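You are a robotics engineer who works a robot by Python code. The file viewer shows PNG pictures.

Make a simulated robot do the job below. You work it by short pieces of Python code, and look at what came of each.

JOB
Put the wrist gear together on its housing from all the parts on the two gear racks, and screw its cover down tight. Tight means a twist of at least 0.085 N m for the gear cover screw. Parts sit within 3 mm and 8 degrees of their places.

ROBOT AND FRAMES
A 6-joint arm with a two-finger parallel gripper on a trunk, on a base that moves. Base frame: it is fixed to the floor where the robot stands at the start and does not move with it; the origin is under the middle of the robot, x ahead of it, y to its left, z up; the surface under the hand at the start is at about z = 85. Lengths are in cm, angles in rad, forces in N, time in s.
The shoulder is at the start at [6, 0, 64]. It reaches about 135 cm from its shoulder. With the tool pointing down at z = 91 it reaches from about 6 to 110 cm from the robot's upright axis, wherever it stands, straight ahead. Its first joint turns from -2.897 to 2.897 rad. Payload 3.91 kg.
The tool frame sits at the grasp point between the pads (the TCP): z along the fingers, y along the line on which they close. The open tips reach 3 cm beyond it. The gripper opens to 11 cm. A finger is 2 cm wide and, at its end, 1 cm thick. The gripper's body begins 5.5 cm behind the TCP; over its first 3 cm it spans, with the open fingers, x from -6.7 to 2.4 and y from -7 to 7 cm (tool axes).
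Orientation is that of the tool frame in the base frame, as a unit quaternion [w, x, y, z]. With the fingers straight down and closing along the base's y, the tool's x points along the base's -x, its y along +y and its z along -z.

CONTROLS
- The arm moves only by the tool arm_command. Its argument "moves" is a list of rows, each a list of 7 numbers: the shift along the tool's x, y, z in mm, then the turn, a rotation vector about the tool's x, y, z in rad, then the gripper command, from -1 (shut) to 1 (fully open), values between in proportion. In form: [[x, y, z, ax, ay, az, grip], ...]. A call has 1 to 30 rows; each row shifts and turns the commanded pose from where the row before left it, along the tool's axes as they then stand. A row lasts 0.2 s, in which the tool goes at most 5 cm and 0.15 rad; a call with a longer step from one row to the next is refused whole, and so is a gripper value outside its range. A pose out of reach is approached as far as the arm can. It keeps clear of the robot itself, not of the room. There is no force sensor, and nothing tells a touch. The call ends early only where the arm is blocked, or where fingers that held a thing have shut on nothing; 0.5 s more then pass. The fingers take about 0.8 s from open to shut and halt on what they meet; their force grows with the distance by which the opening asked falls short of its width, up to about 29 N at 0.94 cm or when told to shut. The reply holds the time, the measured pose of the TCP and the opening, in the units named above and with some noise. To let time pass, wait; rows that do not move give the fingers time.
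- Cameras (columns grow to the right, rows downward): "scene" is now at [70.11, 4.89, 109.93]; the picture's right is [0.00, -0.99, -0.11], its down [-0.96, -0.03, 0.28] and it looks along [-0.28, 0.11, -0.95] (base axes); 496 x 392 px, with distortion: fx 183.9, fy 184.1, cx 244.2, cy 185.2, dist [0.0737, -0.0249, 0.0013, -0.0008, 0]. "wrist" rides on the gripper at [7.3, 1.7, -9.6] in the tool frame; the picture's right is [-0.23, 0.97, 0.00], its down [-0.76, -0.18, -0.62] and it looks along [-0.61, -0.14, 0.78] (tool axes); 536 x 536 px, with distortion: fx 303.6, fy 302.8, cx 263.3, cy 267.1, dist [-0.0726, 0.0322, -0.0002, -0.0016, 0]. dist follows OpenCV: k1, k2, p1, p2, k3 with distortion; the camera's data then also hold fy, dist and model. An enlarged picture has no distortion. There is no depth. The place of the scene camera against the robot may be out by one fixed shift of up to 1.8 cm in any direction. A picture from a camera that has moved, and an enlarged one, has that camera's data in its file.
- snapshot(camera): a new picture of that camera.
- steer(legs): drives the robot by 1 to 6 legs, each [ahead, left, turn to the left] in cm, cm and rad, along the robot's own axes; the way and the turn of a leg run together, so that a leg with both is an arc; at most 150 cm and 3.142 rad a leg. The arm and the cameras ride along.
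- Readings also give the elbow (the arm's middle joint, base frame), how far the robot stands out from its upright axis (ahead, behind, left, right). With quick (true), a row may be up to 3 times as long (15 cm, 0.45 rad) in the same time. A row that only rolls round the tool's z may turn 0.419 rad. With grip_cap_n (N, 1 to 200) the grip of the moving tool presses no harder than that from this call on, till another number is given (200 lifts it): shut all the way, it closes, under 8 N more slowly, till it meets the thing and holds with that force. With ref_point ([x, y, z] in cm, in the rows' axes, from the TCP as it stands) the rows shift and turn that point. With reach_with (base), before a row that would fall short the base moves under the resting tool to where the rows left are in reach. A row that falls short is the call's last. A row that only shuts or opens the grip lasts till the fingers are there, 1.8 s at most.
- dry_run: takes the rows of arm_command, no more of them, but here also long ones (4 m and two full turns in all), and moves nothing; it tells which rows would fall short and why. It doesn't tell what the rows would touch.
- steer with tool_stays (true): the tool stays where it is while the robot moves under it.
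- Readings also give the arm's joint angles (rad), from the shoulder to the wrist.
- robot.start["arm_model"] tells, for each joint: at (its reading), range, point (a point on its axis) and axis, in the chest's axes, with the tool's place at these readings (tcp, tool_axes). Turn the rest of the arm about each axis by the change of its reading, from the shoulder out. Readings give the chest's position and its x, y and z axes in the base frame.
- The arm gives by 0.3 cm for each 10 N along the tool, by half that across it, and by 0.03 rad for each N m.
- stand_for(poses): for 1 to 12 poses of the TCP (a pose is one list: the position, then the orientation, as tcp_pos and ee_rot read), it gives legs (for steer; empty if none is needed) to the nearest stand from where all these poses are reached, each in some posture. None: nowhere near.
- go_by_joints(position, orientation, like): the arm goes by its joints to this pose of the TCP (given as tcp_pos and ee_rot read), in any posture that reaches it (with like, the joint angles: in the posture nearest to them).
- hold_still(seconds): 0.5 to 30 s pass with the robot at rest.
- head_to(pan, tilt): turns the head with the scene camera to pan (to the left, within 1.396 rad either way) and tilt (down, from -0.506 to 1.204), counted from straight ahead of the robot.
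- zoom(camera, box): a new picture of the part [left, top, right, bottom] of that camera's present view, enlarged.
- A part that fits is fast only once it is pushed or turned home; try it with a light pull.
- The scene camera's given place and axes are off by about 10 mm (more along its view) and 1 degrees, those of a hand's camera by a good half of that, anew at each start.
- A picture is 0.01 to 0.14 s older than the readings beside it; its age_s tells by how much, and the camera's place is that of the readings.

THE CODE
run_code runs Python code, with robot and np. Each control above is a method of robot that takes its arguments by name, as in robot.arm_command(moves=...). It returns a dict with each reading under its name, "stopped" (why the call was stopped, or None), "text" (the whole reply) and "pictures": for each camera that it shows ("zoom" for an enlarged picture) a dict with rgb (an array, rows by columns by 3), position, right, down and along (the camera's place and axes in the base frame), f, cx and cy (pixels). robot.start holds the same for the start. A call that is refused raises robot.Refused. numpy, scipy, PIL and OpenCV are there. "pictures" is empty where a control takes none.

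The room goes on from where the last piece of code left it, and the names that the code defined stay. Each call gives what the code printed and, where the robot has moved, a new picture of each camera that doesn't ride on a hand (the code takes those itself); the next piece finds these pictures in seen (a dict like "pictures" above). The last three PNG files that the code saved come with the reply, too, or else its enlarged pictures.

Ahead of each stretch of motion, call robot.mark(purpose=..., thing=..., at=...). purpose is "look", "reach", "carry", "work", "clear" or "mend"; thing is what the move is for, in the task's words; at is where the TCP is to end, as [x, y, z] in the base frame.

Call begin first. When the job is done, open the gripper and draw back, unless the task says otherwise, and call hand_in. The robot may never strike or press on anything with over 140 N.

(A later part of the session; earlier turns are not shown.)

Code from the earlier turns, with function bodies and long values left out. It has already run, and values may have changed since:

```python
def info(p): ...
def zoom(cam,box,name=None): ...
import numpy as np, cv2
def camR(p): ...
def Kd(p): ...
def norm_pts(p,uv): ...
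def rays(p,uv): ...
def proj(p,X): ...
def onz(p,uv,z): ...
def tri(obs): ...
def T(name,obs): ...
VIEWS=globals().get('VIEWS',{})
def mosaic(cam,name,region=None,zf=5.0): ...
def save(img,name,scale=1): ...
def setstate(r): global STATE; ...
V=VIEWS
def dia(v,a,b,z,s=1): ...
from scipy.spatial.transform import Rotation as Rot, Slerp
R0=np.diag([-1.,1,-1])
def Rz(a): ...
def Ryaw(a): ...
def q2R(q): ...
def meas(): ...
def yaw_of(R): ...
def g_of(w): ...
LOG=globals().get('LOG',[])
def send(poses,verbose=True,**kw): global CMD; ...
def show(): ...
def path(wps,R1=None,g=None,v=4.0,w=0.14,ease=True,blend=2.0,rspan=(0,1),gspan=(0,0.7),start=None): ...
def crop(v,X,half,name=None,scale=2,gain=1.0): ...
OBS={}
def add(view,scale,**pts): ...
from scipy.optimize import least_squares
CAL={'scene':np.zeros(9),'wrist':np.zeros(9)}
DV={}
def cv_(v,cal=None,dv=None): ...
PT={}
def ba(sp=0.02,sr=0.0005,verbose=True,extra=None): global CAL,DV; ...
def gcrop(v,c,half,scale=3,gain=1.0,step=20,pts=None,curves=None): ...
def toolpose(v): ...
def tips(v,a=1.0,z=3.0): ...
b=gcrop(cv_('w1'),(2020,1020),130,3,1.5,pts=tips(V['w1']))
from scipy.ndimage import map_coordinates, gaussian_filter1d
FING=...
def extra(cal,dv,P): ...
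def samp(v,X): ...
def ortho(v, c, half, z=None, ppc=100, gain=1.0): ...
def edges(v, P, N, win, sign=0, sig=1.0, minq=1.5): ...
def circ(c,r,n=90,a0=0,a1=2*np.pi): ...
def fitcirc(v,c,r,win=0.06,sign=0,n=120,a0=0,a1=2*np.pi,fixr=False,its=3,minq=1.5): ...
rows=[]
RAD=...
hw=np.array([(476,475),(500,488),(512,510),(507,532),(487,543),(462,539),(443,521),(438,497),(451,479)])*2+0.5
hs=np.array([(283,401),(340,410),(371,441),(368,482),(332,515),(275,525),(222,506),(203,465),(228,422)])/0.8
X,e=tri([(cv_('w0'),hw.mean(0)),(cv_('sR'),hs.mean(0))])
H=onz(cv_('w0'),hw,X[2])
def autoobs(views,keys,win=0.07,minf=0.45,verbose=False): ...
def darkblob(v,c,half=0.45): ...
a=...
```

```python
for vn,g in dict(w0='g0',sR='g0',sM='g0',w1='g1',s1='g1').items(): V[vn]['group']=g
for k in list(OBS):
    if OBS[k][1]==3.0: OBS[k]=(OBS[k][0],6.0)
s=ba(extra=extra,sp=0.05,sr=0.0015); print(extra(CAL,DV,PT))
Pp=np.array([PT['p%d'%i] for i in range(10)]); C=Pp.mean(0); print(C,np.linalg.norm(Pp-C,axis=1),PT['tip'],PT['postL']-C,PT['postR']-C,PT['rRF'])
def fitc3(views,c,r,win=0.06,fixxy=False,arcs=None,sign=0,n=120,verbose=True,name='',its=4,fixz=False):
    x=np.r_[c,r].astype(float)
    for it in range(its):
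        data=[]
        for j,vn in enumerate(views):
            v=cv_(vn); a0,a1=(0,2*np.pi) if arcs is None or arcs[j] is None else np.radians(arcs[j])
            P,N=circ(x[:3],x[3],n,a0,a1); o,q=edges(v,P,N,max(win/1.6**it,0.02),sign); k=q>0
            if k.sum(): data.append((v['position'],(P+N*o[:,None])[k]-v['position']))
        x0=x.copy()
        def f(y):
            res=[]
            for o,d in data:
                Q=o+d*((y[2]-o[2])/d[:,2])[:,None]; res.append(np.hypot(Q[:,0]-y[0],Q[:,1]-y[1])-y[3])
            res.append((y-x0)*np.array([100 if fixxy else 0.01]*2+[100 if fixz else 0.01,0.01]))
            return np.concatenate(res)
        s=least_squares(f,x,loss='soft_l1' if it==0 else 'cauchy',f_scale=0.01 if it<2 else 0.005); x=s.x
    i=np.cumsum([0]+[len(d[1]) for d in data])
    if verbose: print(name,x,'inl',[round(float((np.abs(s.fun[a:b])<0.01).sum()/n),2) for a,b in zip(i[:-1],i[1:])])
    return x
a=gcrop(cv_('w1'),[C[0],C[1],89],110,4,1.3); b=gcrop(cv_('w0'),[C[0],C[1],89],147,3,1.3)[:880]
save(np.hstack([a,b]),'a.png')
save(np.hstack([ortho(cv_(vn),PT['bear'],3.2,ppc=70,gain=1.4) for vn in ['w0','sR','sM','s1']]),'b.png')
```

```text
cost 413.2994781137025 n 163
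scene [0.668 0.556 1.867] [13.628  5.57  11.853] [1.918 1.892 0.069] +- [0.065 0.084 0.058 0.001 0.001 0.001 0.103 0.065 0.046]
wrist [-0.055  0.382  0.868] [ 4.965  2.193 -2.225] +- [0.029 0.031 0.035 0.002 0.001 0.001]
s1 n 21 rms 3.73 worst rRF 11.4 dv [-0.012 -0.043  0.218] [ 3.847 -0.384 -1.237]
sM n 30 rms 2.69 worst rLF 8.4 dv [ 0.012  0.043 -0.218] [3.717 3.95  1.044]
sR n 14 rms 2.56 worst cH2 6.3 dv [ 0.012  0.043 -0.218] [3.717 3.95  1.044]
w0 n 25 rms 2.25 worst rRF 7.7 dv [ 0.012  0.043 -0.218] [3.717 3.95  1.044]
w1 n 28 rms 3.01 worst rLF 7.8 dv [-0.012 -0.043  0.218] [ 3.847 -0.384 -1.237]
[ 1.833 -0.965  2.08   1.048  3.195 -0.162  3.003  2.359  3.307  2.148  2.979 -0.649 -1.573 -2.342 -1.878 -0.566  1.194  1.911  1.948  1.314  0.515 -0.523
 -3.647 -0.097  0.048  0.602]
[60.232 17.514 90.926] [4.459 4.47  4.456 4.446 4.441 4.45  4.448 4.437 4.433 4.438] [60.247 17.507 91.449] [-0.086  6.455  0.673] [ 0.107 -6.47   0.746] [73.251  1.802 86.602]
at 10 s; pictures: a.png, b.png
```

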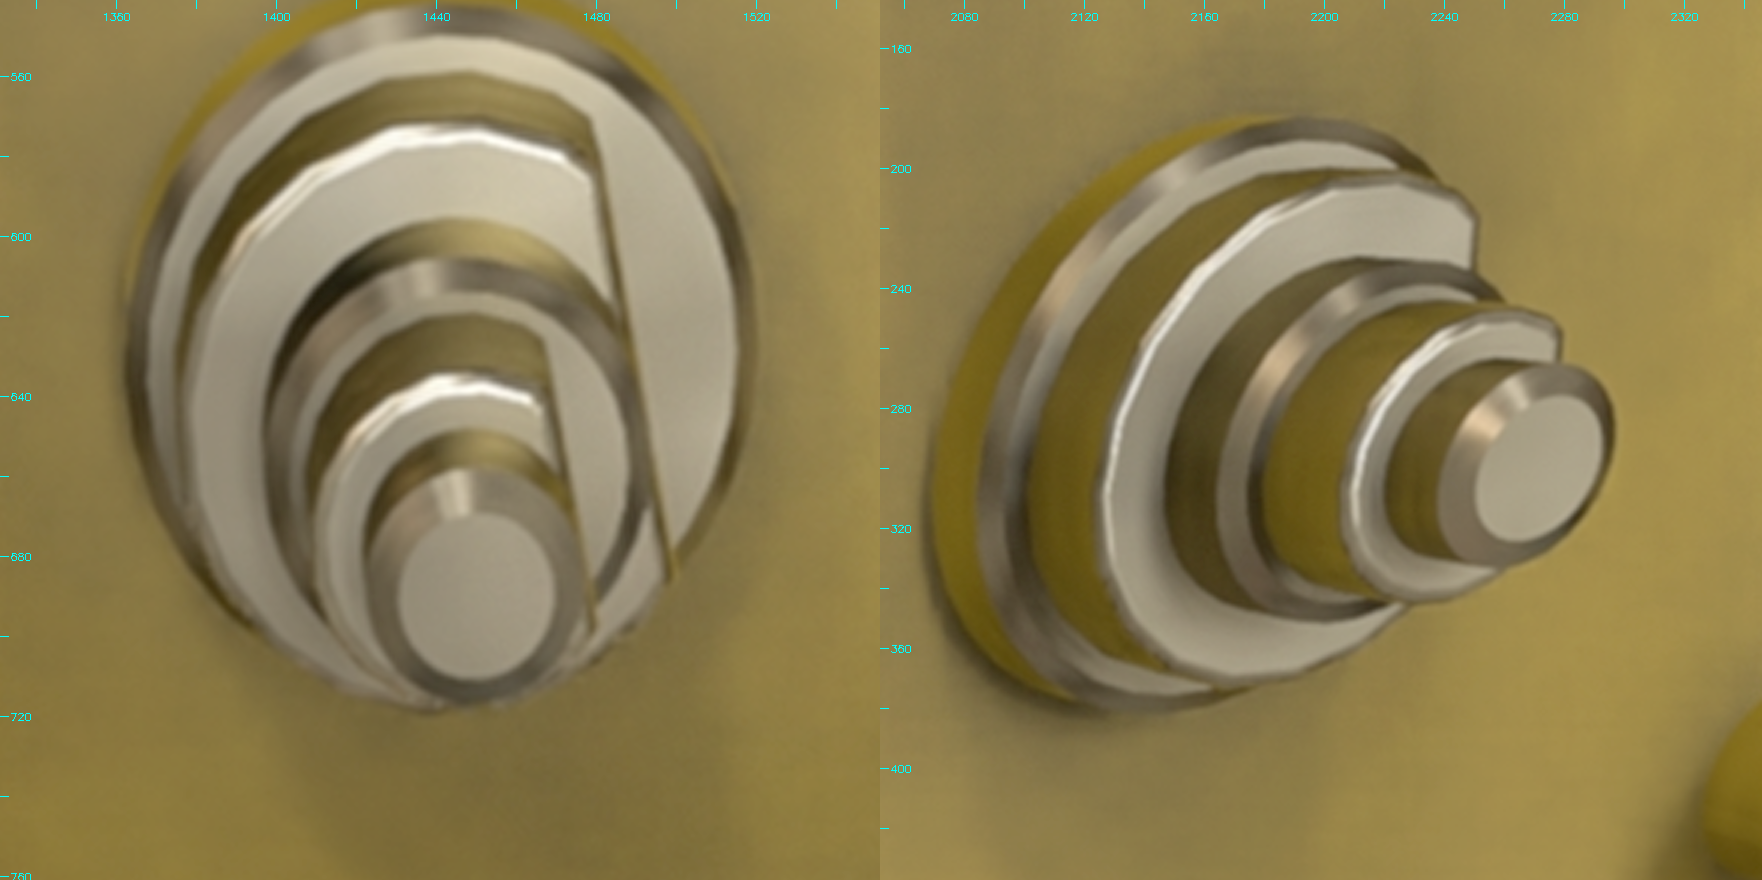

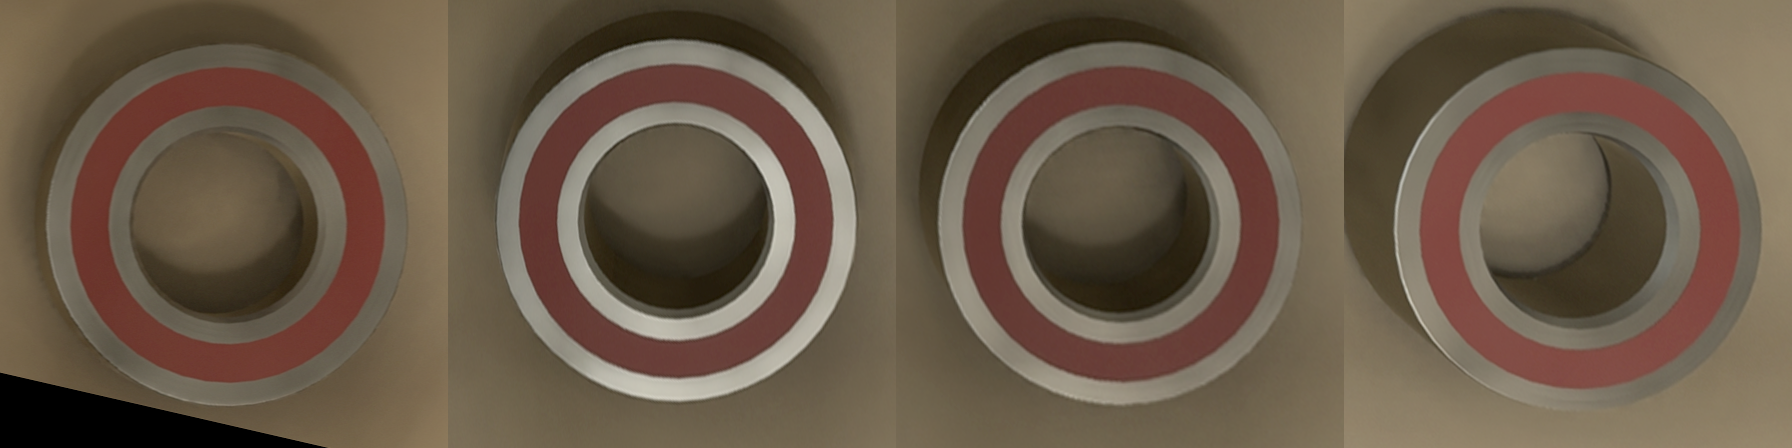

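```python
open('cal.py','w').write('''
from scipy.optimize import least_squares
# nominal wrist camera axes in the tool frame
def nomW():
    a=np.array([-0.6080,-0.1416,0.7812]); a/=np.linalg.norm(a); r=np.array([-0.2268,0.9739,0]); r-=a*(r@a); r/=np.linalg.norm(r)
    return np.stack([r,np.cross(a,r),a],1)
RW=nomW()
HAND=globals().get('HAND',{}); MNT=globals().get('MNT',{}); DH=globals().get('DH',{}); MNT0=globals().get('MNT0',{})
def hand(g,dh=None):
    p,R=HAND[g]; d=(DH if dh is None else dh).get(g,np.zeros(6))
    return p+d[:3],Rot.from_rotvec(d[3:]).as_matrix()@R
def cv_(v,mnt=None,dh=None,tool=False):
    if isinstance(v,str): v=VIEWS[v]
    m=(MNT if mnt is None else mnt)[v['mount']]
    p,R=(np.zeros(3),np.eye(3)) if tool else hand(v['group'],dh)
    Rc=R@Rot.from_rotvec(m[3:]).as_matrix()
    o=dict(v); o.update(position=p+R@m[:3],right=Rc[:,0],down=Rc[:,1],along=Rc[:,2]); return o
def rob(e,s=2.): return np.sign(e)*np.sqrt(s*s*np.log1p(e*e/(s*s)))
def ba(sp=0.04,sr=0.0012,verbose=True,extra=None,robust=True):
    from scipy.sparse import lil_matrix
    cnt={}
    for (v,k) in OBS: cnt[k]=cnt.get(k,0)+1
    names=sorted(k for k in cnt if cnt[k]>=2); views=sorted({v for v,k in OBS if cnt[k]>=2})
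    groups=sorted({VIEWS[v]['group'] for v in views}); mounts=sorted({VIEWS[v]['mount'] for v in views})
    for k in names:
        if k not in PT: PT[k]=tri([(cv_(v),OBS[(v,k)][0]) for v in views if (v,k) in OBS])[0]
    x0=np.concatenate([MNT[m] for m in mounts]+[DH.get(g,np.zeros(6)) for g in groups]+[PT[k] for k in names])
    idx={v:[i for i,k in enumerate(names) if (v,k) in OBS] for v in views}
    uv={v:np.array([OBS[(v,names[i])][0] for i in idx[v]]).reshape(-1,2) for v in views}; sg={v:np.array([OBS[(v,names[i])][1] for i in idx[v]]) for v in views}
    a=6*len(mounts); b=a+6*len(groups)
    def unpack(x): return dict(zip(mounts,x[:a].reshape(-1,6))),dict(zip(groups,x[a:b].reshape(-1,6))),x[b:].reshape(-1,3)
    def f(x):
        mnt,dh,P=unpack(x); res=[]
        for v in views:
            e=((proj(cv_(v,mnt,dh),P[idx[v]])-uv[v])/sg[v][:,None]).ravel(); res.append(rob(e) if robust else e)
        for m in mounts: res+=[(mnt[m]-MNT0[m])/np.array([2,2,2,.04,.04,.04])]
        for g in groups: res+=[dh[g][:3]/sp,dh[g][3:]/sr]
        if extra: res.append(extra(mnt,dh,dict(zip(names,P))))
        return np.concatenate(res)
    s=least_squares(f,x0,method='lm',x_scale='jac',max_nfev=25*len(x0)); mnt,dh,P=unpack(s.x); MNT.update(mnt); DH.update(dh); PT.update(zip(names,P))
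    sd=np.sqrt(np.diag(np.linalg.inv(s.jac.T@s.jac)))
    if verbose:
        print('cost %.1f'%s.cost,'dof',len(s.fun)-len(x0))
        for i,m in enumerate(mounts): print(m,MNT[m][:3],'d',(MNT[m]-MNT0[m])[:3],(MNT[m]-MNT0[m])[3:]*1e3,'+-',sd[6*i:6*i+3])
        for g in groups: print(g,DH[g][:3],DH[g][3:]*1e3,[(v,len(idx[v]),round(float(np.median(np.linalg.norm(proj(cv_(v),P[idx[v]])-uv[v],axis=1))),2)) for v in views if VIEWS[v]['group']==g])
    return s
''')
exec(open('cal.py').read())
def register(vn,g,mount):
    v=V[vn]; v['group']=g; v['mount']=mount
    if v['cam']=='wrist': HAND[g]=(np.array(v['state']['tcp_pos'],float),camR(v)@RW.T)
    if mount not in MNT:
        p,R=HAND[g]; MNT0[mount]=np.r_[R.T@(v['position']-p),Rot.from_matrix(R.T@camR(v)).as_rotvec()]; MNT[mount]=MNT0[mount].copy()
register('w0','g0','W');register('w1','g1','W');register('sR','g0','SR');register('sM','g0','SM');register('s1','g1','S')
for g in HAND: print(g,Rot.from_matrix(HAND[g][1]@R0.T).as_rotvec()*1e3)
def extra(mnt,dh,P):
    res=[]
    for vn,sx,sy,uv in FING:
        v=VIEWS[vn]; w=v['state']['grip_width']/2+0.03
        res+=list((proj(cv_(v,mnt,tool=True),[sx*1.0,sy*w,3.0])[0]-uv)/3.)
    z=np.array([P['p%d'%i][2] for i in range(10)]); res+=list((z-z.mean())/0.005)
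    res+=[(P['postL'][2]-P['postR'][2])/0.01,(P['rRF'][2]-P['rRN'][2])/0.02,(P['rRF'][2]-P['rLF'][2])/0.03]
    return np.array(res)
s=ba(extra=extra,robust=False,verbose=False); s=ba(extra=extra); print(extra(MNT,DH,PT))
def hous():
    Pp=np.array([PT['p%d'%i] for i in range(10)]); C=Pp.mean(0); d=Pp-C
    ang=np.angle(np.mean((d[:,0]+1j*d[:,1])*np.exp(-1j*np.arange(10)*np.pi/5)))
    print('C',C,'R',np.linalg.norm(d,axis=1).mean(),'ang',np.degrees(ang),'tip',PT['tip']-C,'posts',PT['postL']-C,PT['postR']-C,'rack z',PT['rRF'][2]); return C,ang
C,HA=hous()
```

```text
g0 [-1.889  0.17  -1.033]
g1 [0.085 3.546 1.574]
cost 16.4 dof 162
S [-8.218  1.106  0.755] d [-0.83   1.188  1.222] [  3.642 -10.946   6.492] +- [0.035 0.026 0.028]
SM [-4.844  2.972  0.151] d [-0.456  1.32   1.415] [ 5.527 -9.26   9.685] +- [0.024 0.02  0.015]
SR [-8.324 -8.285 -3.01 ] d [-0.816  0.285  0.815] [  5.8   -10.437   3.882] +- [0.067 0.092 0.071]
W [ 6.726  1.726 -9.09 ] d [-0.467  0.052  0.612] [-5.027 -5.058 -1.002] +- [0.029 0.032 0.029]
g0 [0.008 0.042 0.001] [0.84  0.255 1.182] [('sM', 30, 0.12), ('sR', 14, 0.03), ('w0', 25, 0.11)]
g1 [-0.008 -0.042 -0.001] [-1.319 -0.396 -1.333] [('s1', 21, 0.11), ('w1', 28, 0.07)]
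[ 0.414 -1.246  1.189  0.429 -0.782 -1.239 -0.5    1.351  0.966  2.211 -0.809 -1.593 -0.028  0.086 -0.044 -0.097 -0.121 -0.078 -0.009  0.107  0.128  0.056
  0.285 -0.394  0.189]
C [60.258 17.535 91.266] R 4.38438889924012 ang 90.77599002253619 tip [ 0.    -0.001  0.497] posts [-0.086  6.378  0.698] [ 0.086 -6.376  0.695] rack z 86.89394709228687
at 10 s; pictures: none, as the robot has not moved
```

```python
# score map over (r,z) for circles about a known axis: edge strength averaged over the near side in several views
def rzmap(views,c,rs,zs,span=100):
    out=np.ones((len(zs),len(rs)))
    for vn in views:
        v=cv_(vn); d=v['position'][:2]-c[:2]; a=np.arctan2(d[1],d[0])+np.radians(np.linspace(-span,span,48))
        M=[]
        for z in zs:
            X=np.stack(np.broadcast_arrays(c[0]+np.cos(a)[:,None]*rs,c[1]+np.sin(a)[:,None]*rs,z),-1)
            im,ok=samp(v,X); g=np.linalg.norm(gaussian_filter1d(np.log(im.clip(0)+10),0.8,axis=1,order=1),axis=2)
            M.append(np.sqrt(g).mean(0)**2)
        out*=np.array(M)
    return out**(1/len(views))
from scipy.ndimage import maximum_filter
def peaks(M,rs,zs,n=16):
    k=(M==maximum_filter(M,(9,7))); I=np.argwhere(k); I=I[np.argsort(-M[k])][:n]
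    for i,j in sorted(I.tolist(),key=lambda t:(t[1],t[0])): print('r %.3f z %.3f s %.3f'%(rs[j],zs[i],M[i,j]))
rs=np.arange(0.2,1.6,0.01); zs=np.arange(85.5,92.2,0.02)
M=rzmap(['s1','w1','w0','sM'],C,rs,zs); peaks(M,rs,zs,22)
print('pin'); rs=np.arange(0.2,0.8,0.01); M=rzmap(['s1','w0','sM','w1'],PT['p7'],rs,zs); peaks(M,rs,zs,5)
print('post'); rs=np.arange(0.2,1.1,0.01); M=rzmap(['s1','w0','sM','w1'],PT['postR'],rs,zs); peaks(M,rs,zs,6)
xb=fitc3(['w0','sR','sM','s1'],PT['bear'],2.22,0.15,name='bear red out')
fitc3(['w0','sR','sM','s1'],xb[:3],1.68,0.1,name='bear red in')
rs=np.arange(1.0,2.9,0.01); zs=np.arange(86,88.5,0.02); M=rzmap(['w0','sR','sM','s1'],xb,rs,zs,180); peaks(M,rs,zs,10)
```

```text
r 0.280 z 91.760 s 0.200
r 0.350 z 90.700 s 0.157
r 0.360 z 90.820 s 0.161
r 0.400 z 91.040 s 0.313
r 0.400 z 91.620 s 0.254
r 0.450 z 89.720 s 0.102
r 0.450 z 90.760 s 0.121
r 0.530 z 91.080 s 0.161
r 0.570 z 89.920 s 0.165
r 0.570 z 90.960 s 0.253
r 0.590 z 90.100 s 0.216
r 0.650 z 90.060 s 0.288
r 0.740 z 89.240 s 0.335
r 0.750 z 89.680 s 0.098
r 0.750 z 89.920 s 0.309
r 1.060 z 89.160 s 0.209
r 1.080 z 88.300 s 0.195
r 1.200 z 88.280 s 0.252
r 1.210 z 87.920 s 0.108
r 1.220 z 88.520 s 0.098
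r 1.290 z 88.120 s 0.193
r 1.300 z 87.520 s 0.107
pin
r 0.320 z 91.280 s 0.144
r 0.500 z 87.500 s 0.121
r 0.500 z 89.700 s 0.068
r 0.500 z 89.940 s 0.065
r 0.500 z 91.060 s 0.302
post
r 0.310 z 91.880 s 0.492
r 0.390 z 91.960 s 0.337
r 0.880 z 91.960 s 0.303
r 0.890 z 87.500 s 0.195
r 0.900 z 91.180 s 0.078
r 0.900 z 91.480 s 0.079
bear red out [54.724 -3.784 87.681  2.235] inl [1.0, 0.35, 0.99, 0.97]
bear red in [54.724 -3.782 87.68   1.685] inl [1.0, 0.29, 1.0, 0.96]
r 1.170 z 88.020 s 0.044
r 1.310 z 86.960 s 0.047
r 1.320 z 87.580 s 0.184
r 1.390 z 87.680 s 0.215
r 1.420 z 87.240 s 0.042
r 1.500 z 87.360 s 0.042
r 1.690 z 87.680 s 0.246
r 2.230 z 87.680 s 0.251
r 2.570 z 87.660 s 0.234
r 2.580 z 86.920 s 0.046
at 10 s; pictures: none, as the robot has not moved
```

```python
def plane_view(v,o,u,w,nu,nw,ppc=60,gain=1.5,grid=None):
    a=np.arange(int(nu*ppc))/ppc; b=np.arange(int(nw*ppc))/ppc
    X=np.array(o,float)+a[None,:,None]*np.array(u,float)+b[:,None,None]*np.array(w,float)
    im,_=samp(v,X); im=(255*(np.clip(im,0,255)/255)**(1/gain)).astype(np.uint8)
    if grid:
        for i in np.arange(0,nu,grid):
            for j in np.arange(0,nw,grid): cv2.circle(im,(int(i*ppc),int(j*ppc)),2 if (abs(i-round(i))<1e-6 and abs(j-round(j))<1e-6) else 1,(0,255,255),-1)
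    return im
ims=[]
for vn,x in [('w1',1.0),('w1',0.5),('sM',-1.0),('sM',-0.5)]:
    ims.append(plane_view(cv_(vn,tool=True),[x,4.5,-4],[0,1,0],[0,0,1],5,8,80,grid=0.5))
save(np.hstack(ims),'a.png')
save(gcrop(cv_('w0'),(2350,1250),420,1.2,1.3,100),'b.png')
save(gcrop(cv_('w0'),(480,1520),420,1.2,1.3,100),'c.png')
```

```text
at 10 s; pictures: a.png, b.png, c.png
```

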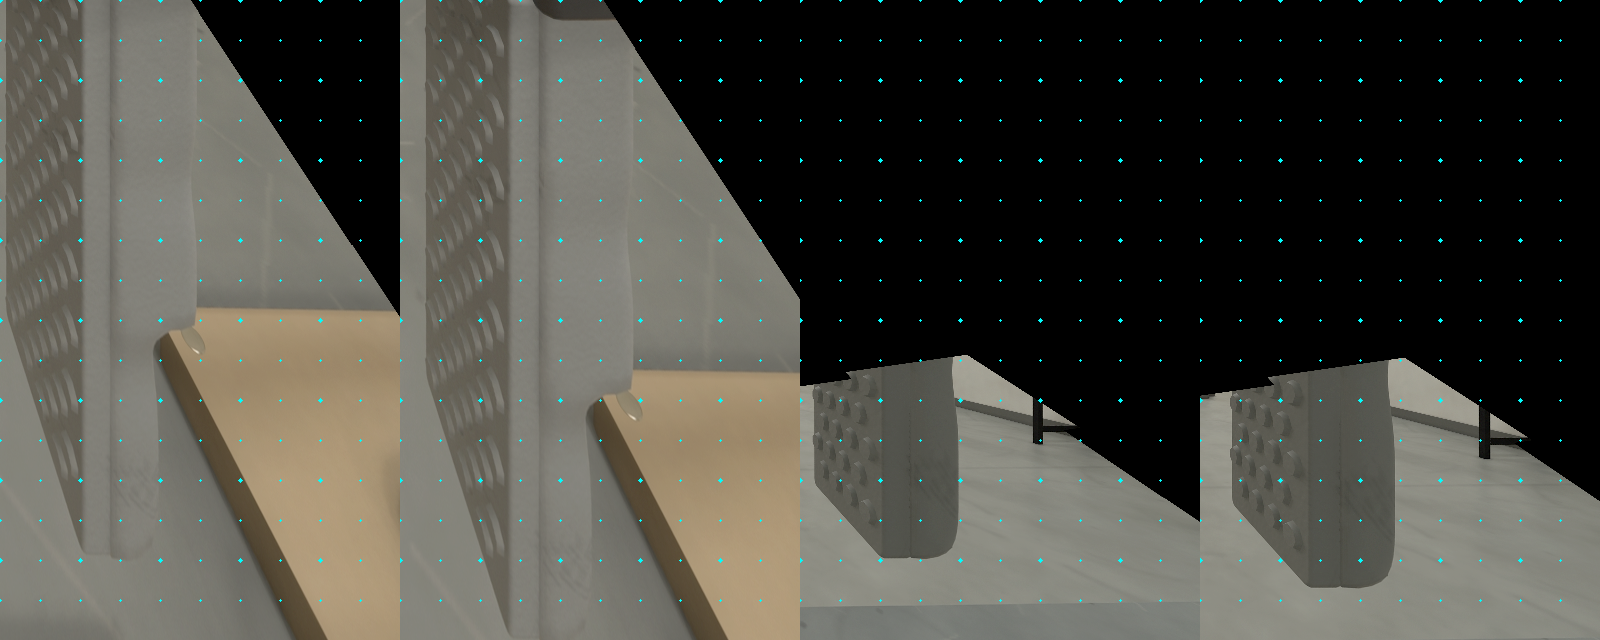

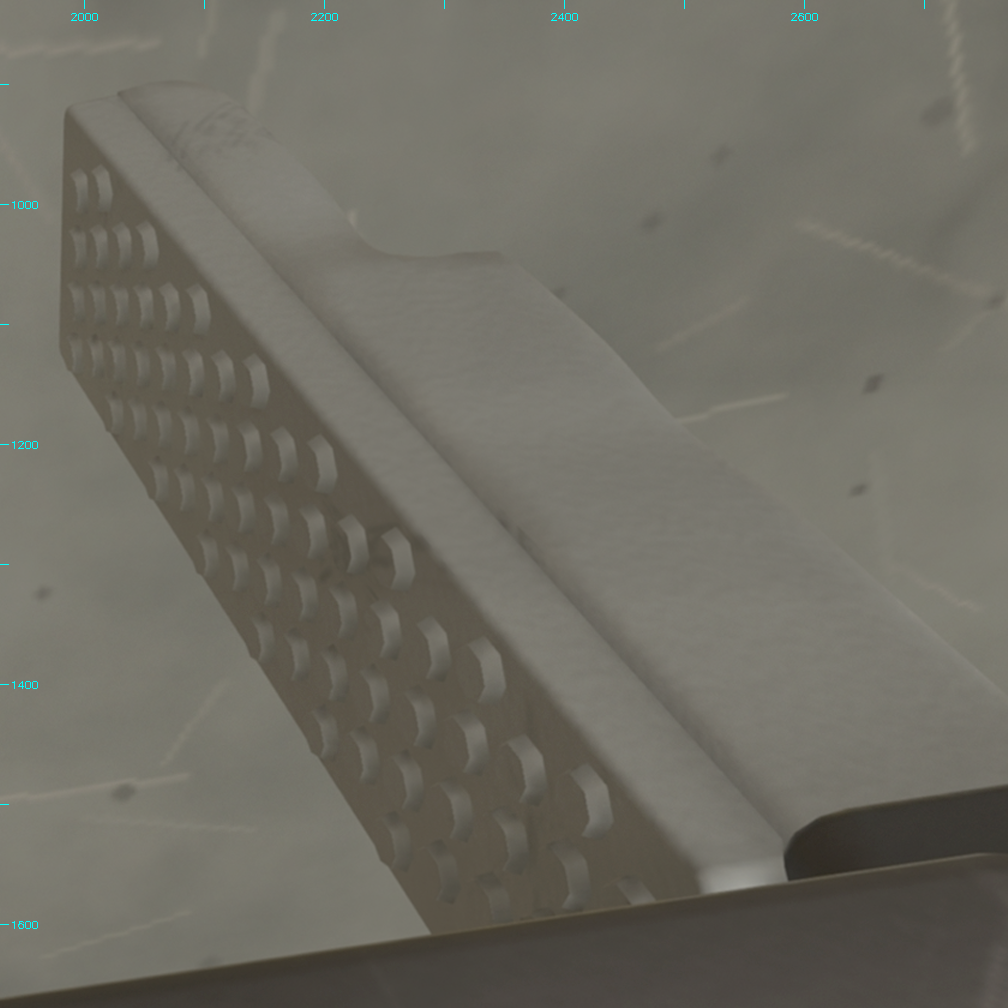

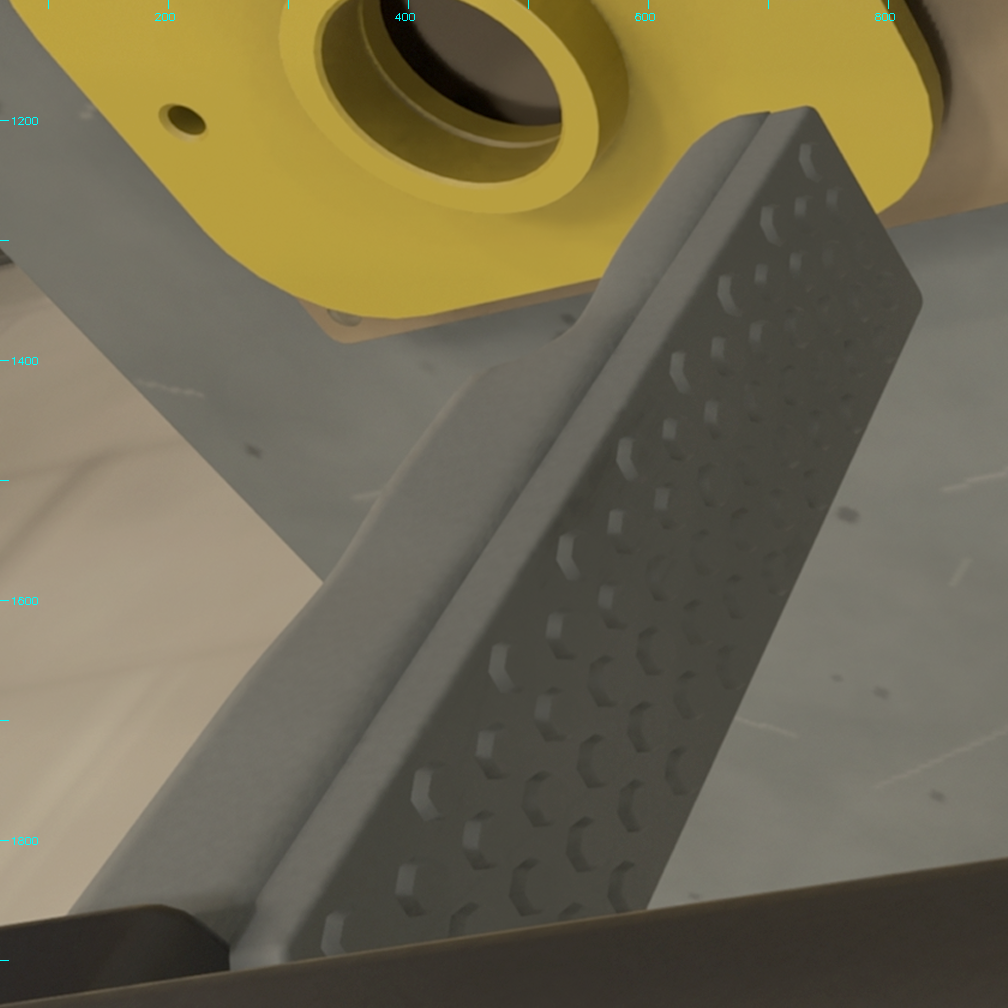

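```python
open('st.py','w').write('''
def locate(g,views,keys=None,verbose=True,wins=(0.12,0.05,0.035),sp=0.06,sr=0.002):
    keys=[k for k in (keys or RAD) if k not in GONE]
    for win in wins:
        for k in [k for k in OBS if k[0] in views and k[1] in keys]: del OBS[k]
        autoobs(views,keys,win=win)
        ob=[(v,k) for (v,k) in OBS if v in views and k in PT]
        def f(d):
            res=[d[:3]/sp,d[3:]/sr]
            for vn in views:
                ks=[k for v,k in ob if v==vn]
                if ks: res.append(((proj(cv_(vn,dh={g:d}),np.array([PT[k] for k in ks]))-np.array([OBS[(vn,k)][0] for k in ks]))/np.array([OBS[(vn,k)][1] for k in ks])[:,None]).ravel())
            return np.concatenate(res)
        s=least_squares(f,DH.get(g,np.zeros(6)),loss='soft_l1',f_scale=2.,x_scale=[1,1,1,.03,.03,.03]); DH[g]=s.x
    if verbose:
        print(g,'dh',DH[g][:3],DH[g][3:]*1e3)
        for vn in views: print(' ',vn,{k:round(float(np.linalg.norm(proj(cv_(vn),PT[k])[0]-OBS[(vn,k)][0])),1) for v,k in ob if v==vn})
def stand(n,wreg=(0,0,536,380),sreg=(0,0,496,392),smount='S',zs=4):
    g='g%s'%n; vs=['w%s'%n]
    mosaic('wrist',vs[0],list(wreg)); register(vs[0],g,'W')
    if sreg is not None:
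        vs.append('s%s'%n); mosaic('scene',vs[1],list(sreg),zf=zs); register(vs[1],g,smount)
    return g,vs
''')
exec(open('st.py').read()); GONE=set()
PT['bear']=xb[:3].copy(); RAD['bear']=2.235
autoobs(['w0','sR','sM','s1','w1'],['bear'],minf=0.25)
BEAR=xb[:3].copy()
robot.mark(purpose='reach',thing='bearing',at=[BEAR[0],BEAR[1],90.3])
r=send(path([[BEAR[0],BEAR[1],100],[BEAR[0],BEAR[1],95.5]],Ryaw(np.radians(54.8)),g_of(6.6),v=3.5,blend=4,rspan=(0,0.85)))
print(r['text'])
g,vs=stand(2); save(V['w2']['rgb'],'a.png',0.45); save(V['s2']['rgb'],'b.png',0.5)
```

```text
t 12.3 tcp [54.54 -4.08 95.47] err [-0.184 -0.296 -0.03 ] yaw 0.9604 roterr [-0.005  0.004  0.004] grip 6.7
time: 12.3
tcp_pos: [54.54, -4.08, 95.47]
ee_rot: [-0.003, -0.462, 0.887, -0.001]
grip_width: 6.7
joint angles: [0.08, -0.178, 0.0, 1.96, -0.003, 1.36, -1.04]
elbow: [0.24, 0.71, 122.87]
joints allow a turn about the tool's z of: [4.014, -1.92]
robot x, y, heading: [-0.02, 0.09, 0.002]
stands out: [64.1, 30.5, 30.5, 30.5]
chest position: [6.19, 0.01, 63.93]
chest axes: [[1.0, -0.0001, -0.0021], [0.0001, 1.0, 0.0001], [0.0021, -0.0001, 1.0]]
head pan, tilt: [0.0, 0.288]
at 12 s; pictures: scene, a.png, b.png
```

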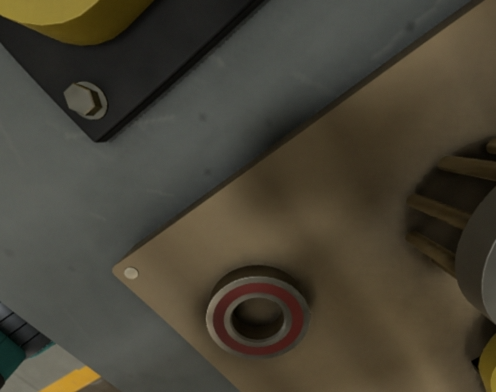

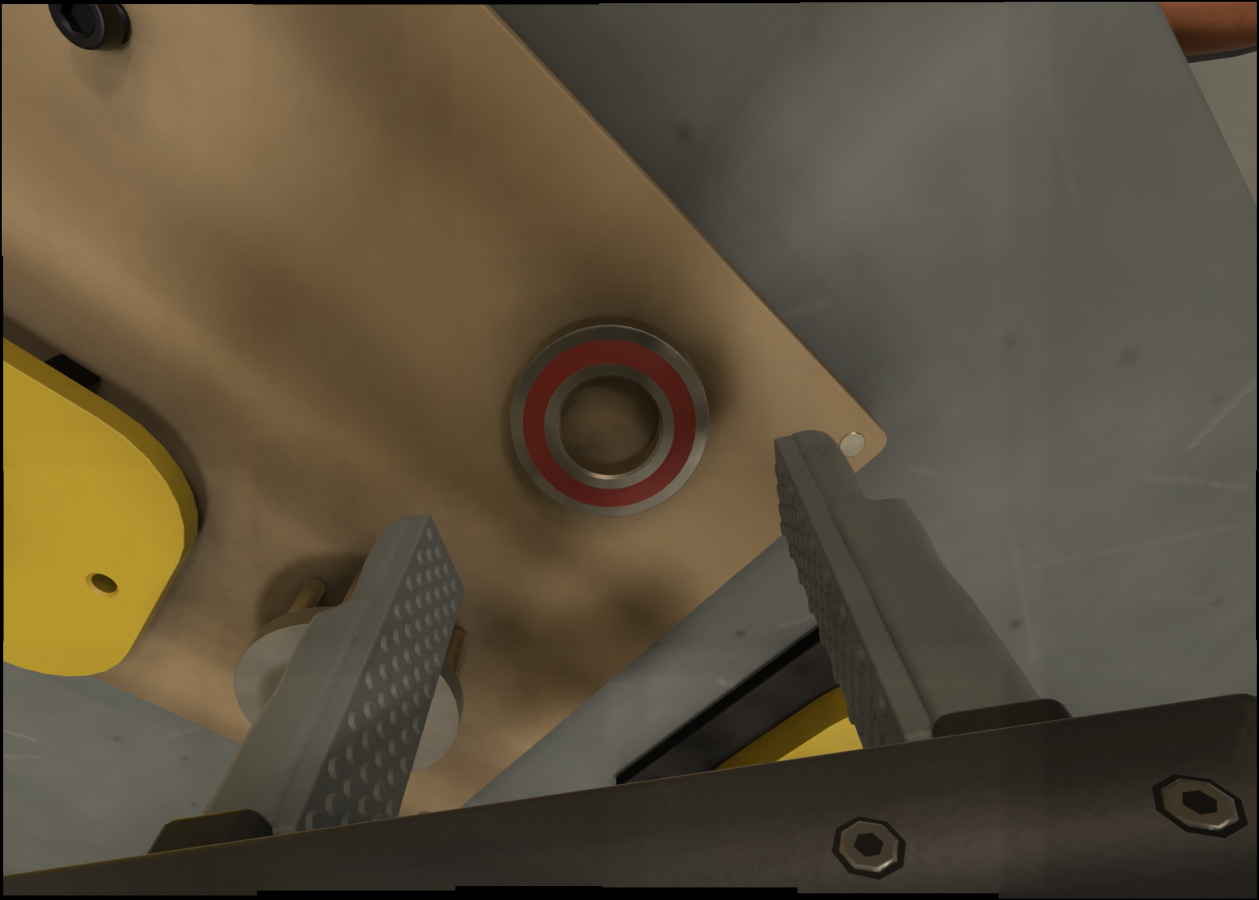

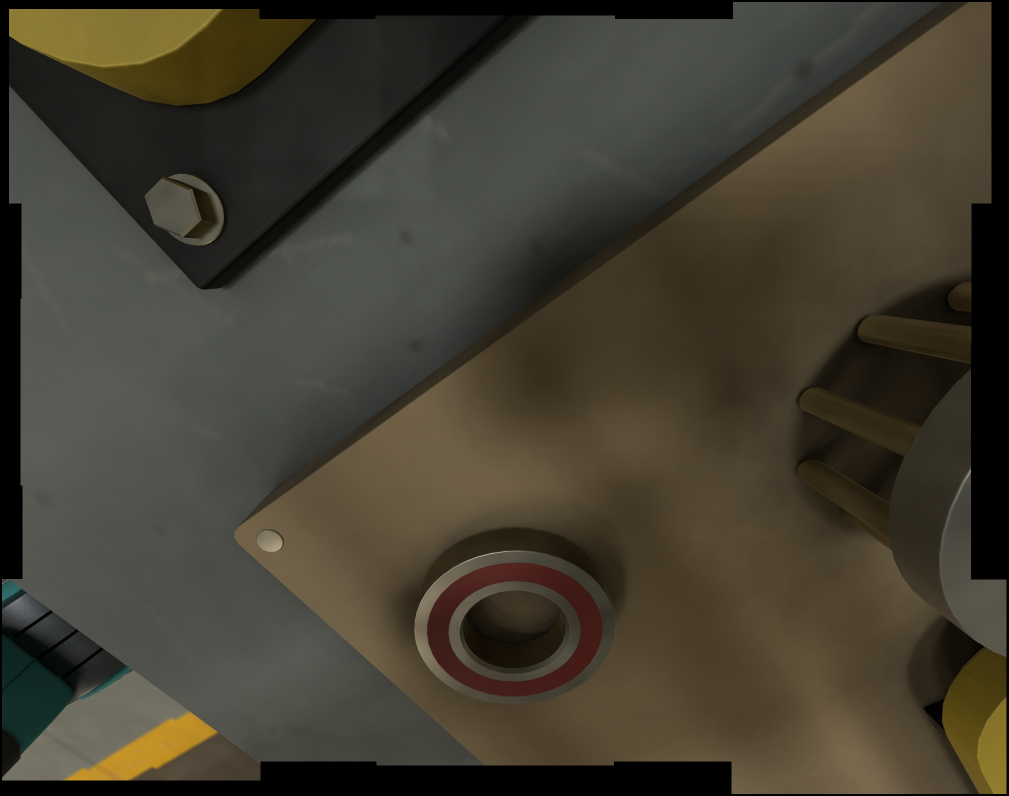

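```python
for g,vn in [('g0','w0'),('g1','w1'),('g2','w2')]:
    p,R=HAND[g]; v=V[vn]; Rq=q2R(v['state']['ee_rot'])
    print(g,R.T@(v['position']-p),Rq.T@(v['position']-p),Rot.from_matrix(R@Rq.T).as_rotvec()*1e3, v['base']['position']-v['position'])
for a,b in [('w1','s1'),('w2','s2')]:
    Ra=camR(V[a]); print(Ra.T@(V[b]['position']-V[a]['position']),Rot.from_matrix(Ra.T@camR(V[b])).as_rotvec()*1e3)
X,e=tri([(cv_('w2'),np.array((610,422))/0.45),(cv_('s2'),np.array((514,626))/0.5)]); print(X,e,PT['bear'])
X,e=tri([(cv_('w2'),np.array((852,444))/0.45),(cv_('s2'),np.array((269.5,540.5))/0.5)]); print(X,e,PT['rRN'])
ims=[np.hstack([ortho(cv_(vn),PT[k],1.0,ppc=80,gain=1.4) for vn in ['w0','sR','sM','w1','s1','w2','s2']]) for k in ['cH1','cH2','sc1','bNR','rRN']]
save(np.vstack(ims),'a.png')
```

```text
g0 [ 7.193  1.674 -9.702] [ 7.19   1.719 -9.697] [-3.889  0.171 -1.033] [-0.  0.  0.]
g1 [ 7.391  1.822 -9.504] [ 7.379  1.81  -9.515] [0.087 1.546 1.574] [-0.  0. -0.]
g2 [ 7.151  1.736 -9.716] [ 7.16   1.768 -9.704] [-0.614 -2.787 -0.863] [ 0. -0.  0.]
[ 1.498  5.94  16.316] [   63.879 -1347.243  2587.389]
[ 1.632  5.74  16.271] [   66.975 -1350.191  2585.134]
[54.181 -4.066 87.852] [0.25004534391367444, 0.2500453439136878] [54.724 -3.784 87.681]
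[50.641  1.136 87.473] [0.10190955377735167, 0.10190955377734959] [50.804  1.67  86.902]
at 12 s; pictures: a.png
```

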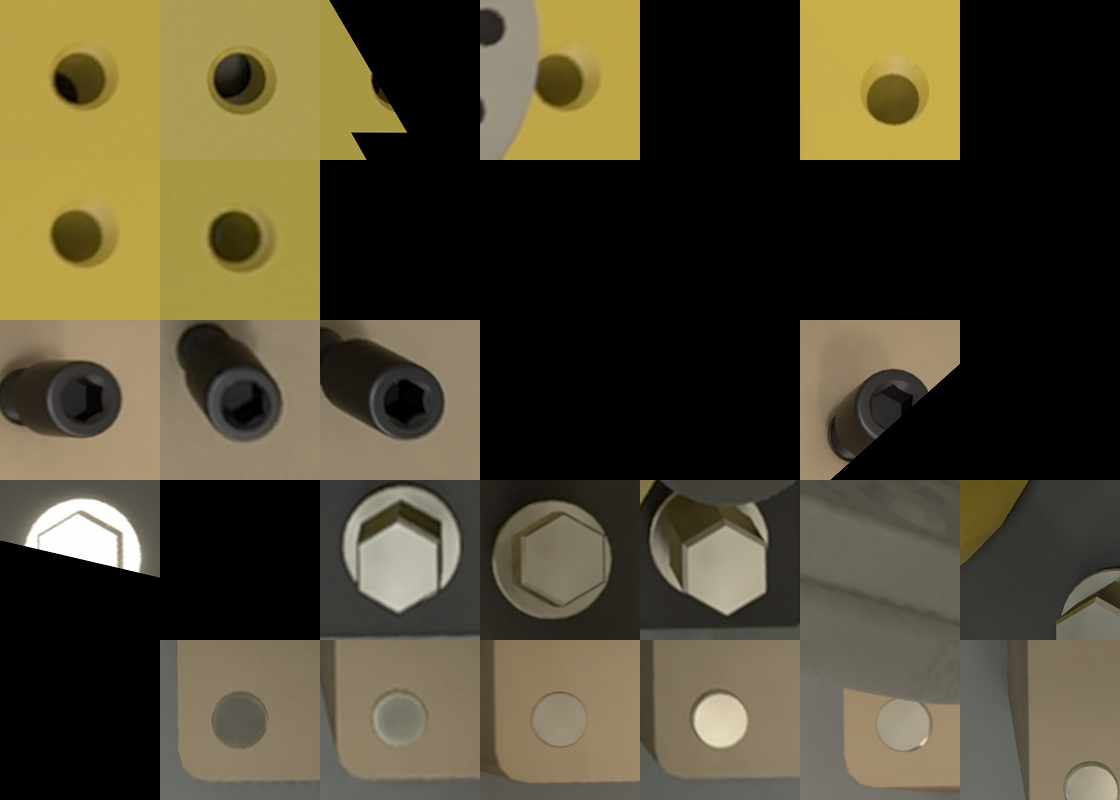

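```python
s=open('cal.py').read()
s=s.replace("""    o=dict(v); o.update(position=p+R@m[:3],""","""    sh=np.zeros(3)
    if v['cam']=='scene':
        sh=(MNT if mnt is None else mnt)['shift'][:3]
        if tool: sh=HAND[v['group']][1].T@sh
    o=dict(v); o.update(position=p+R@m[:3]+sh,""")
s=s.replace("mounts=sorted({VIEWS[v]['mount'] for v in views})","mounts=sorted({VIEWS[v]['mount'] for v in views})+['shift']")
open('cal.py','w').write(s); exec(s)
sh=np.array([0.5,1.2,0.0]); MNT['shift']=np.r_[sh,0,0,0]; MNT0['shift']=np.zeros(6)
for m in ['S','SM','SR']: MNT[m]=MNT[m].copy(); MNT[m][:3]-=R0.T@sh
# bolt tops: hexagon centres, fitted as hexagons
def hexpts(c,r,a,n=10):
    P=[];N=[]
    for i in range(6):
        t=a+i*np.pi/3; nn=np.array([np.cos(t),np.sin(t),0]); tt=np.array([-nn[1],nn[0],0])
        for u in np.linspace(-0.42,0.42,n): P.append(np.array(c)+r*nn+u*r*tt); N.append(nn)
    return np.array(P),np.array(N)
add('w2',0.45,rRN=(852,444),cH1=(101,583)); add('s2',0.5,rRN=(269.5,540.5),bNR=(172,206))
OBS[('s2','bNR')]=(OBS[('s2','bNR')][0],4.)
# dark spots on the bench
add('w2',0.45,d1=(741,633)); add('s2',0.5,d1=(415.5,345),d2=(405,237),d3=(804,68)); add('w0',0.5,d3=(709,158)); add('s1',0.55,d3=(1079,538)); add('sM',0.6,d3=(827,470),d1=(859,585),d2=(822,564)); add('w1',0.5,d3=(427,430),d1=(308,285),d2=(357,256))
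for k in OBS:
    if k[1][0]=='d': OBS[k]=(OBS[k][0],4.)
for k in ['d1','d2','d3']: PT[k]=tri([(cv_(v),OBS[(v,kk)][0]) for v,kk in OBS if kk==k])[0]
for vn in ['w2','s2']:
    o=fitcirc(cv_(vn),PT['bear']+[-0.1,-0.25,0],2.235,0.25); print(o); OBS[(vn,'bear')]=(proj(cv_(vn),o[0])[0],2.)
s=ba(extra=extra,sp=0.12,sr=0.002,robust=False,verbose=False)
RAD['cH1']=0.42;RAD['cH2']=0.42
autoobs(list(V),['bear','rRN','cH1','cH2'],minf=0.25)
s=ba(extra=extra,sp=0.12,sr=0.002); C,HA=hous(); print({k:PT[k] for k in ['d1','d2','d3','bear','cH1','cH2']})
for g,i in [('g1',0),('g2',1)]:
    p,R=hand(g); c=LOG[i][0]; print(g,'true-cmd',p-c[0],Rot.from_matrix(R@c[1].T).as_rotvec()*1e3,'true-quat',Rot.from_matrix(R@q2R(LOG[i][1]['ee_rot']).T).as_rotvec()*1e3)
```

```text
(array([54.611, -4.041, 87.681]), np.float64(2.214144974423763), np.float64(1.0))
(array([54.846, -4.048, 87.681]), np.float64(2.343203614590614), np.float64(0.31666666666666665))
cost 188.7 dof 191
S [-8.782 -0.401 -0.112] d [-1.394 -0.319  0.354] [  3.11  -10.27    6.068] +- [0.044 0.089 1.   ]
SM [-5.412  1.47  -0.712] d [-1.024 -0.182  0.552] [ 5.72  -8.508  9.373] +- [0.035 0.089 0.999]
SR [-8.872 -9.796 -3.905] d [-1.364 -1.226 -0.08 ] [  6.09  -11.969   3.77 ] +- [0.069 0.102 1.   ]
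W [ 6.713  1.73  -9.075] d [-0.48   0.056  0.627] [-4.564 -5.001 -1.514] +- [0.031 0.038 0.03 ]
shift [-0.574  1.509 -0.87 ] d [-0.574  1.509 -0.87 ] [0. 0. 0.] +- [0.025 0.087 1.   ]
g0 [ 0.065  0.064 -0.064] [ 1.156 -0.058  1.063] [('sM', 33, 0.11), ('sR', 14, 0.05), ('w0', 26, 0.1)]
g1 [ 0.042 -0.033 -0.071] [-1.283 -1.227 -1.526] [('s1', 22, 0.12), ('w1', 32, 0.07)]
g2 [-0.108 -0.031  0.135] [-1.072 -0.035  0.631] [('s2', 6, 8.07), ('w2', 4, 31.95)]
C [60.316 17.542 91.223] R 4.37735754490107 ang 90.79386212395178 tip [ 0.    -0.001  0.496] posts [-0.088  6.368  0.697] [ 0.088 -6.367  0.694] rack z 86.86228178547543
{'d1': array([57.047,  4.033, 87.036]), 'd2': array([58.292,  5.588, 87.915]), 'd3': array([60.781,  5.883, 89.816]), 'bear': array([54.795, -3.75 , 87.632]), 'cH1': array([ 68.131, -11.485,  87.39 ]), 'cH2': array([ 67.854, -24.505,  88.627])}
g1 true-cmd [ 0.102 -0.013  0.159] [-1.196  2.319  0.046] true-quat [-1.196  0.319  0.047]
g2 true-cmd [-0.291 -0.327  0.105] [-6.227  1.587  3.705] true-quat [-1.685 -2.823 -0.231]
at 12 s; pictures: none, as the robot has not moved
```

```python
for k in list(OBS):
    if k[1][0]=='d' or k[0] in('w2','s2') or k[1] in('cH1',): del OBS[k]
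for k in ['d1','d2','d3']: del PT[k]
add('w2',0.45,rRN=(852,444),cH1=(101,583),bear=(610,424)); add('s2',0.5,rRN=(269.5,540.5),bNR=(172,206),bear=(514,630)); add('w0',0.5,cH1=(360,539)); add('sR',0.8,cH1=(583,301))
OBS[('w2','bear')]=(OBS[('w2','bear')][0],20.); OBS[('s2','bear')]=(OBS[('s2','bear')][0],20.)
s=ba(extra=extra,sp=0.15,sr=0.002,robust=False)
autoobs(list(V),['bear'],minf=0.25,win=0.15)
autoobs(list(V),['rRN','cH1','cH2'],minf=0.4,verbose=True)
s=ba(extra=extra,sp=0.15,sr=0.002,robust=False); C,HA=hous(); print({k:PT[k] for k in ['bear','cH1','cH2']})
def cmp(pairs):
  for g,i in pairs:
    p,R=hand(g); c=LOG[i][0]; print(g,'true-cmd',p-c[0],Rot.from_matrix(R@c[1].T).as_rotvec()*1e3,'true-quat',Rot.from_matrix(R@q2R(LOG[i][1]['ee_rot']).T).as_rotvec()*1e3)
cmp([('g1',0),('g2',1)])
save(np.hstack([ortho(cv_(vn),[58,5,85],8,ppc=30,gain=1.0) for vn in ['s1','w1','s2','sM']]),'a.png')
```

```text
cost 15.9 dof 176
S [-8.165 -0.057 -0.097] d [-0.776  0.024  0.369] [  2.866 -10.883   5.728] +- [0.054 0.083 1.   ]
SM [-4.783  1.815 -0.705] d [-0.395  0.163  0.559] [ 5.653 -9.237  8.992] +- [0.046 0.083 1.   ]
SR [-8.248 -9.45  -3.885] d [-0.74  -0.881 -0.06 ] [  6.624 -12.217   3.368] +- [0.075 0.098 1.001]
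W [ 6.718  1.718 -9.086] d [-0.475  0.044  0.616] [-5.039 -4.438 -1.496] +- [0.031 0.039 0.031]
shift [ 0.055  1.161 -0.861] d [ 0.055  1.161 -0.861] [0. 0. 0.] +- [0.039 0.08  1.   ]
g0 [-0.007 -0.033 -0.035] [0.445 0.356 1.179] [('sM', 30, 0.1), ('sR', 14, 0.03), ('w0', 25, 0.09)]
g1 [-0.04  -0.115 -0.045] [-1.974 -0.909 -1.406] [('s1', 21, 0.1), ('w1', 29, 0.07)]
g2 [0.046 0.148 0.08 ] [0.18  0.273 0.196] [('s2', 3, 0.79), ('w2', 3, 0.47)]
w0 cH1 [ 0.045 -0.063] 0.435 0.68 True
w0 cH2 [ 0.005 -0.001] 0.425 0.78 True
sR rRN [0.008 0.002] 0.358 0.93 True
sR cH1 [-0.017 -0.03 ] 0.436 0.88 True
sR cH2 [0.005 0.008] 0.420 0.67 True
sM rRN [-0.006  0.007] 0.330 0.97 True
s1 rRN [-0.013 -0.01 ] 0.332 1.00 True
w1 rRN [ 0.    -0.002] 0.327 0.94 True
w1 cH1 [ 0.005 -0.128] 0.394 0.17 False
w2 rRN [0.009 0.012] 0.327 0.84 True
w2 cH1 [0.066 0.031] 0.433 0.88 True
s2 rRN [-0.007 -0.001] 0.329 1.00 True
cost 15.0 dof 176
S [-8.177 -0.142 -0.097] d [-0.789 -0.061  0.369] [  2.988 -10.371   6.014] +- [0.042 0.044 1.   ]
SM [-4.793  1.729 -0.705] d [-0.405  0.076  0.559] [ 5.929 -9.149  9.098] +- [0.032 0.043 1.   ]
SR [-8.264 -9.533 -3.882] d [-0.756 -0.964 -0.057] [  6.71  -11.488   3.783] +- [0.066 0.068 1.001]
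W [ 6.717  1.725 -9.087] d [-0.476  0.051  0.615] [-4.684 -4.714 -1.405] +- [0.031 0.038 0.031]
shift [ 0.043  1.249 -0.862] d [ 0.043  1.249 -0.862] [0. 0. 0.] +- [0.02  0.039 1.   ]
g0 [ 0.001 -0.021 -0.052] [0.65  0.571 1.249] [('sM', 30, 0.09), ('sR', 14, 0.03), ('w0', 25, 0.07)]
g1 [-0.037 -0.107 -0.064] [-1.594 -1.146 -1.259] [('s1', 21, 0.1), ('w1', 29, 0.07)]
g2 [0.036 0.128 0.116] [-0.159 -0.169 -0.035] [('s2', 3, 0.13), ('w2', 3, 0.15)]
C [60.237 17.465 91.207] R 4.382868302225809 ang 90.80743222597476 tip [ 0.    -0.001  0.497] posts [-0.09   6.376  0.697] [ 0.09  -6.374  0.695] rack z 86.83552551647372
{'bear': array([54.708, -3.863, 87.612]), 'cH1': array([ 67.626, -11.903,  88.607]), 'cH2': array([ 67.796, -24.637,  88.613])}
g1 true-cmd [ 0.023 -0.087  0.166] [-1.508  2.4    0.312] true-quat [-1.507  0.4    0.314]
g2 true-cmd [-0.148 -0.168  0.086] [-5.313  1.454  3.04 ] true-quat [-0.773 -2.956 -0.898]
at 12 s; pictures: a.png
```

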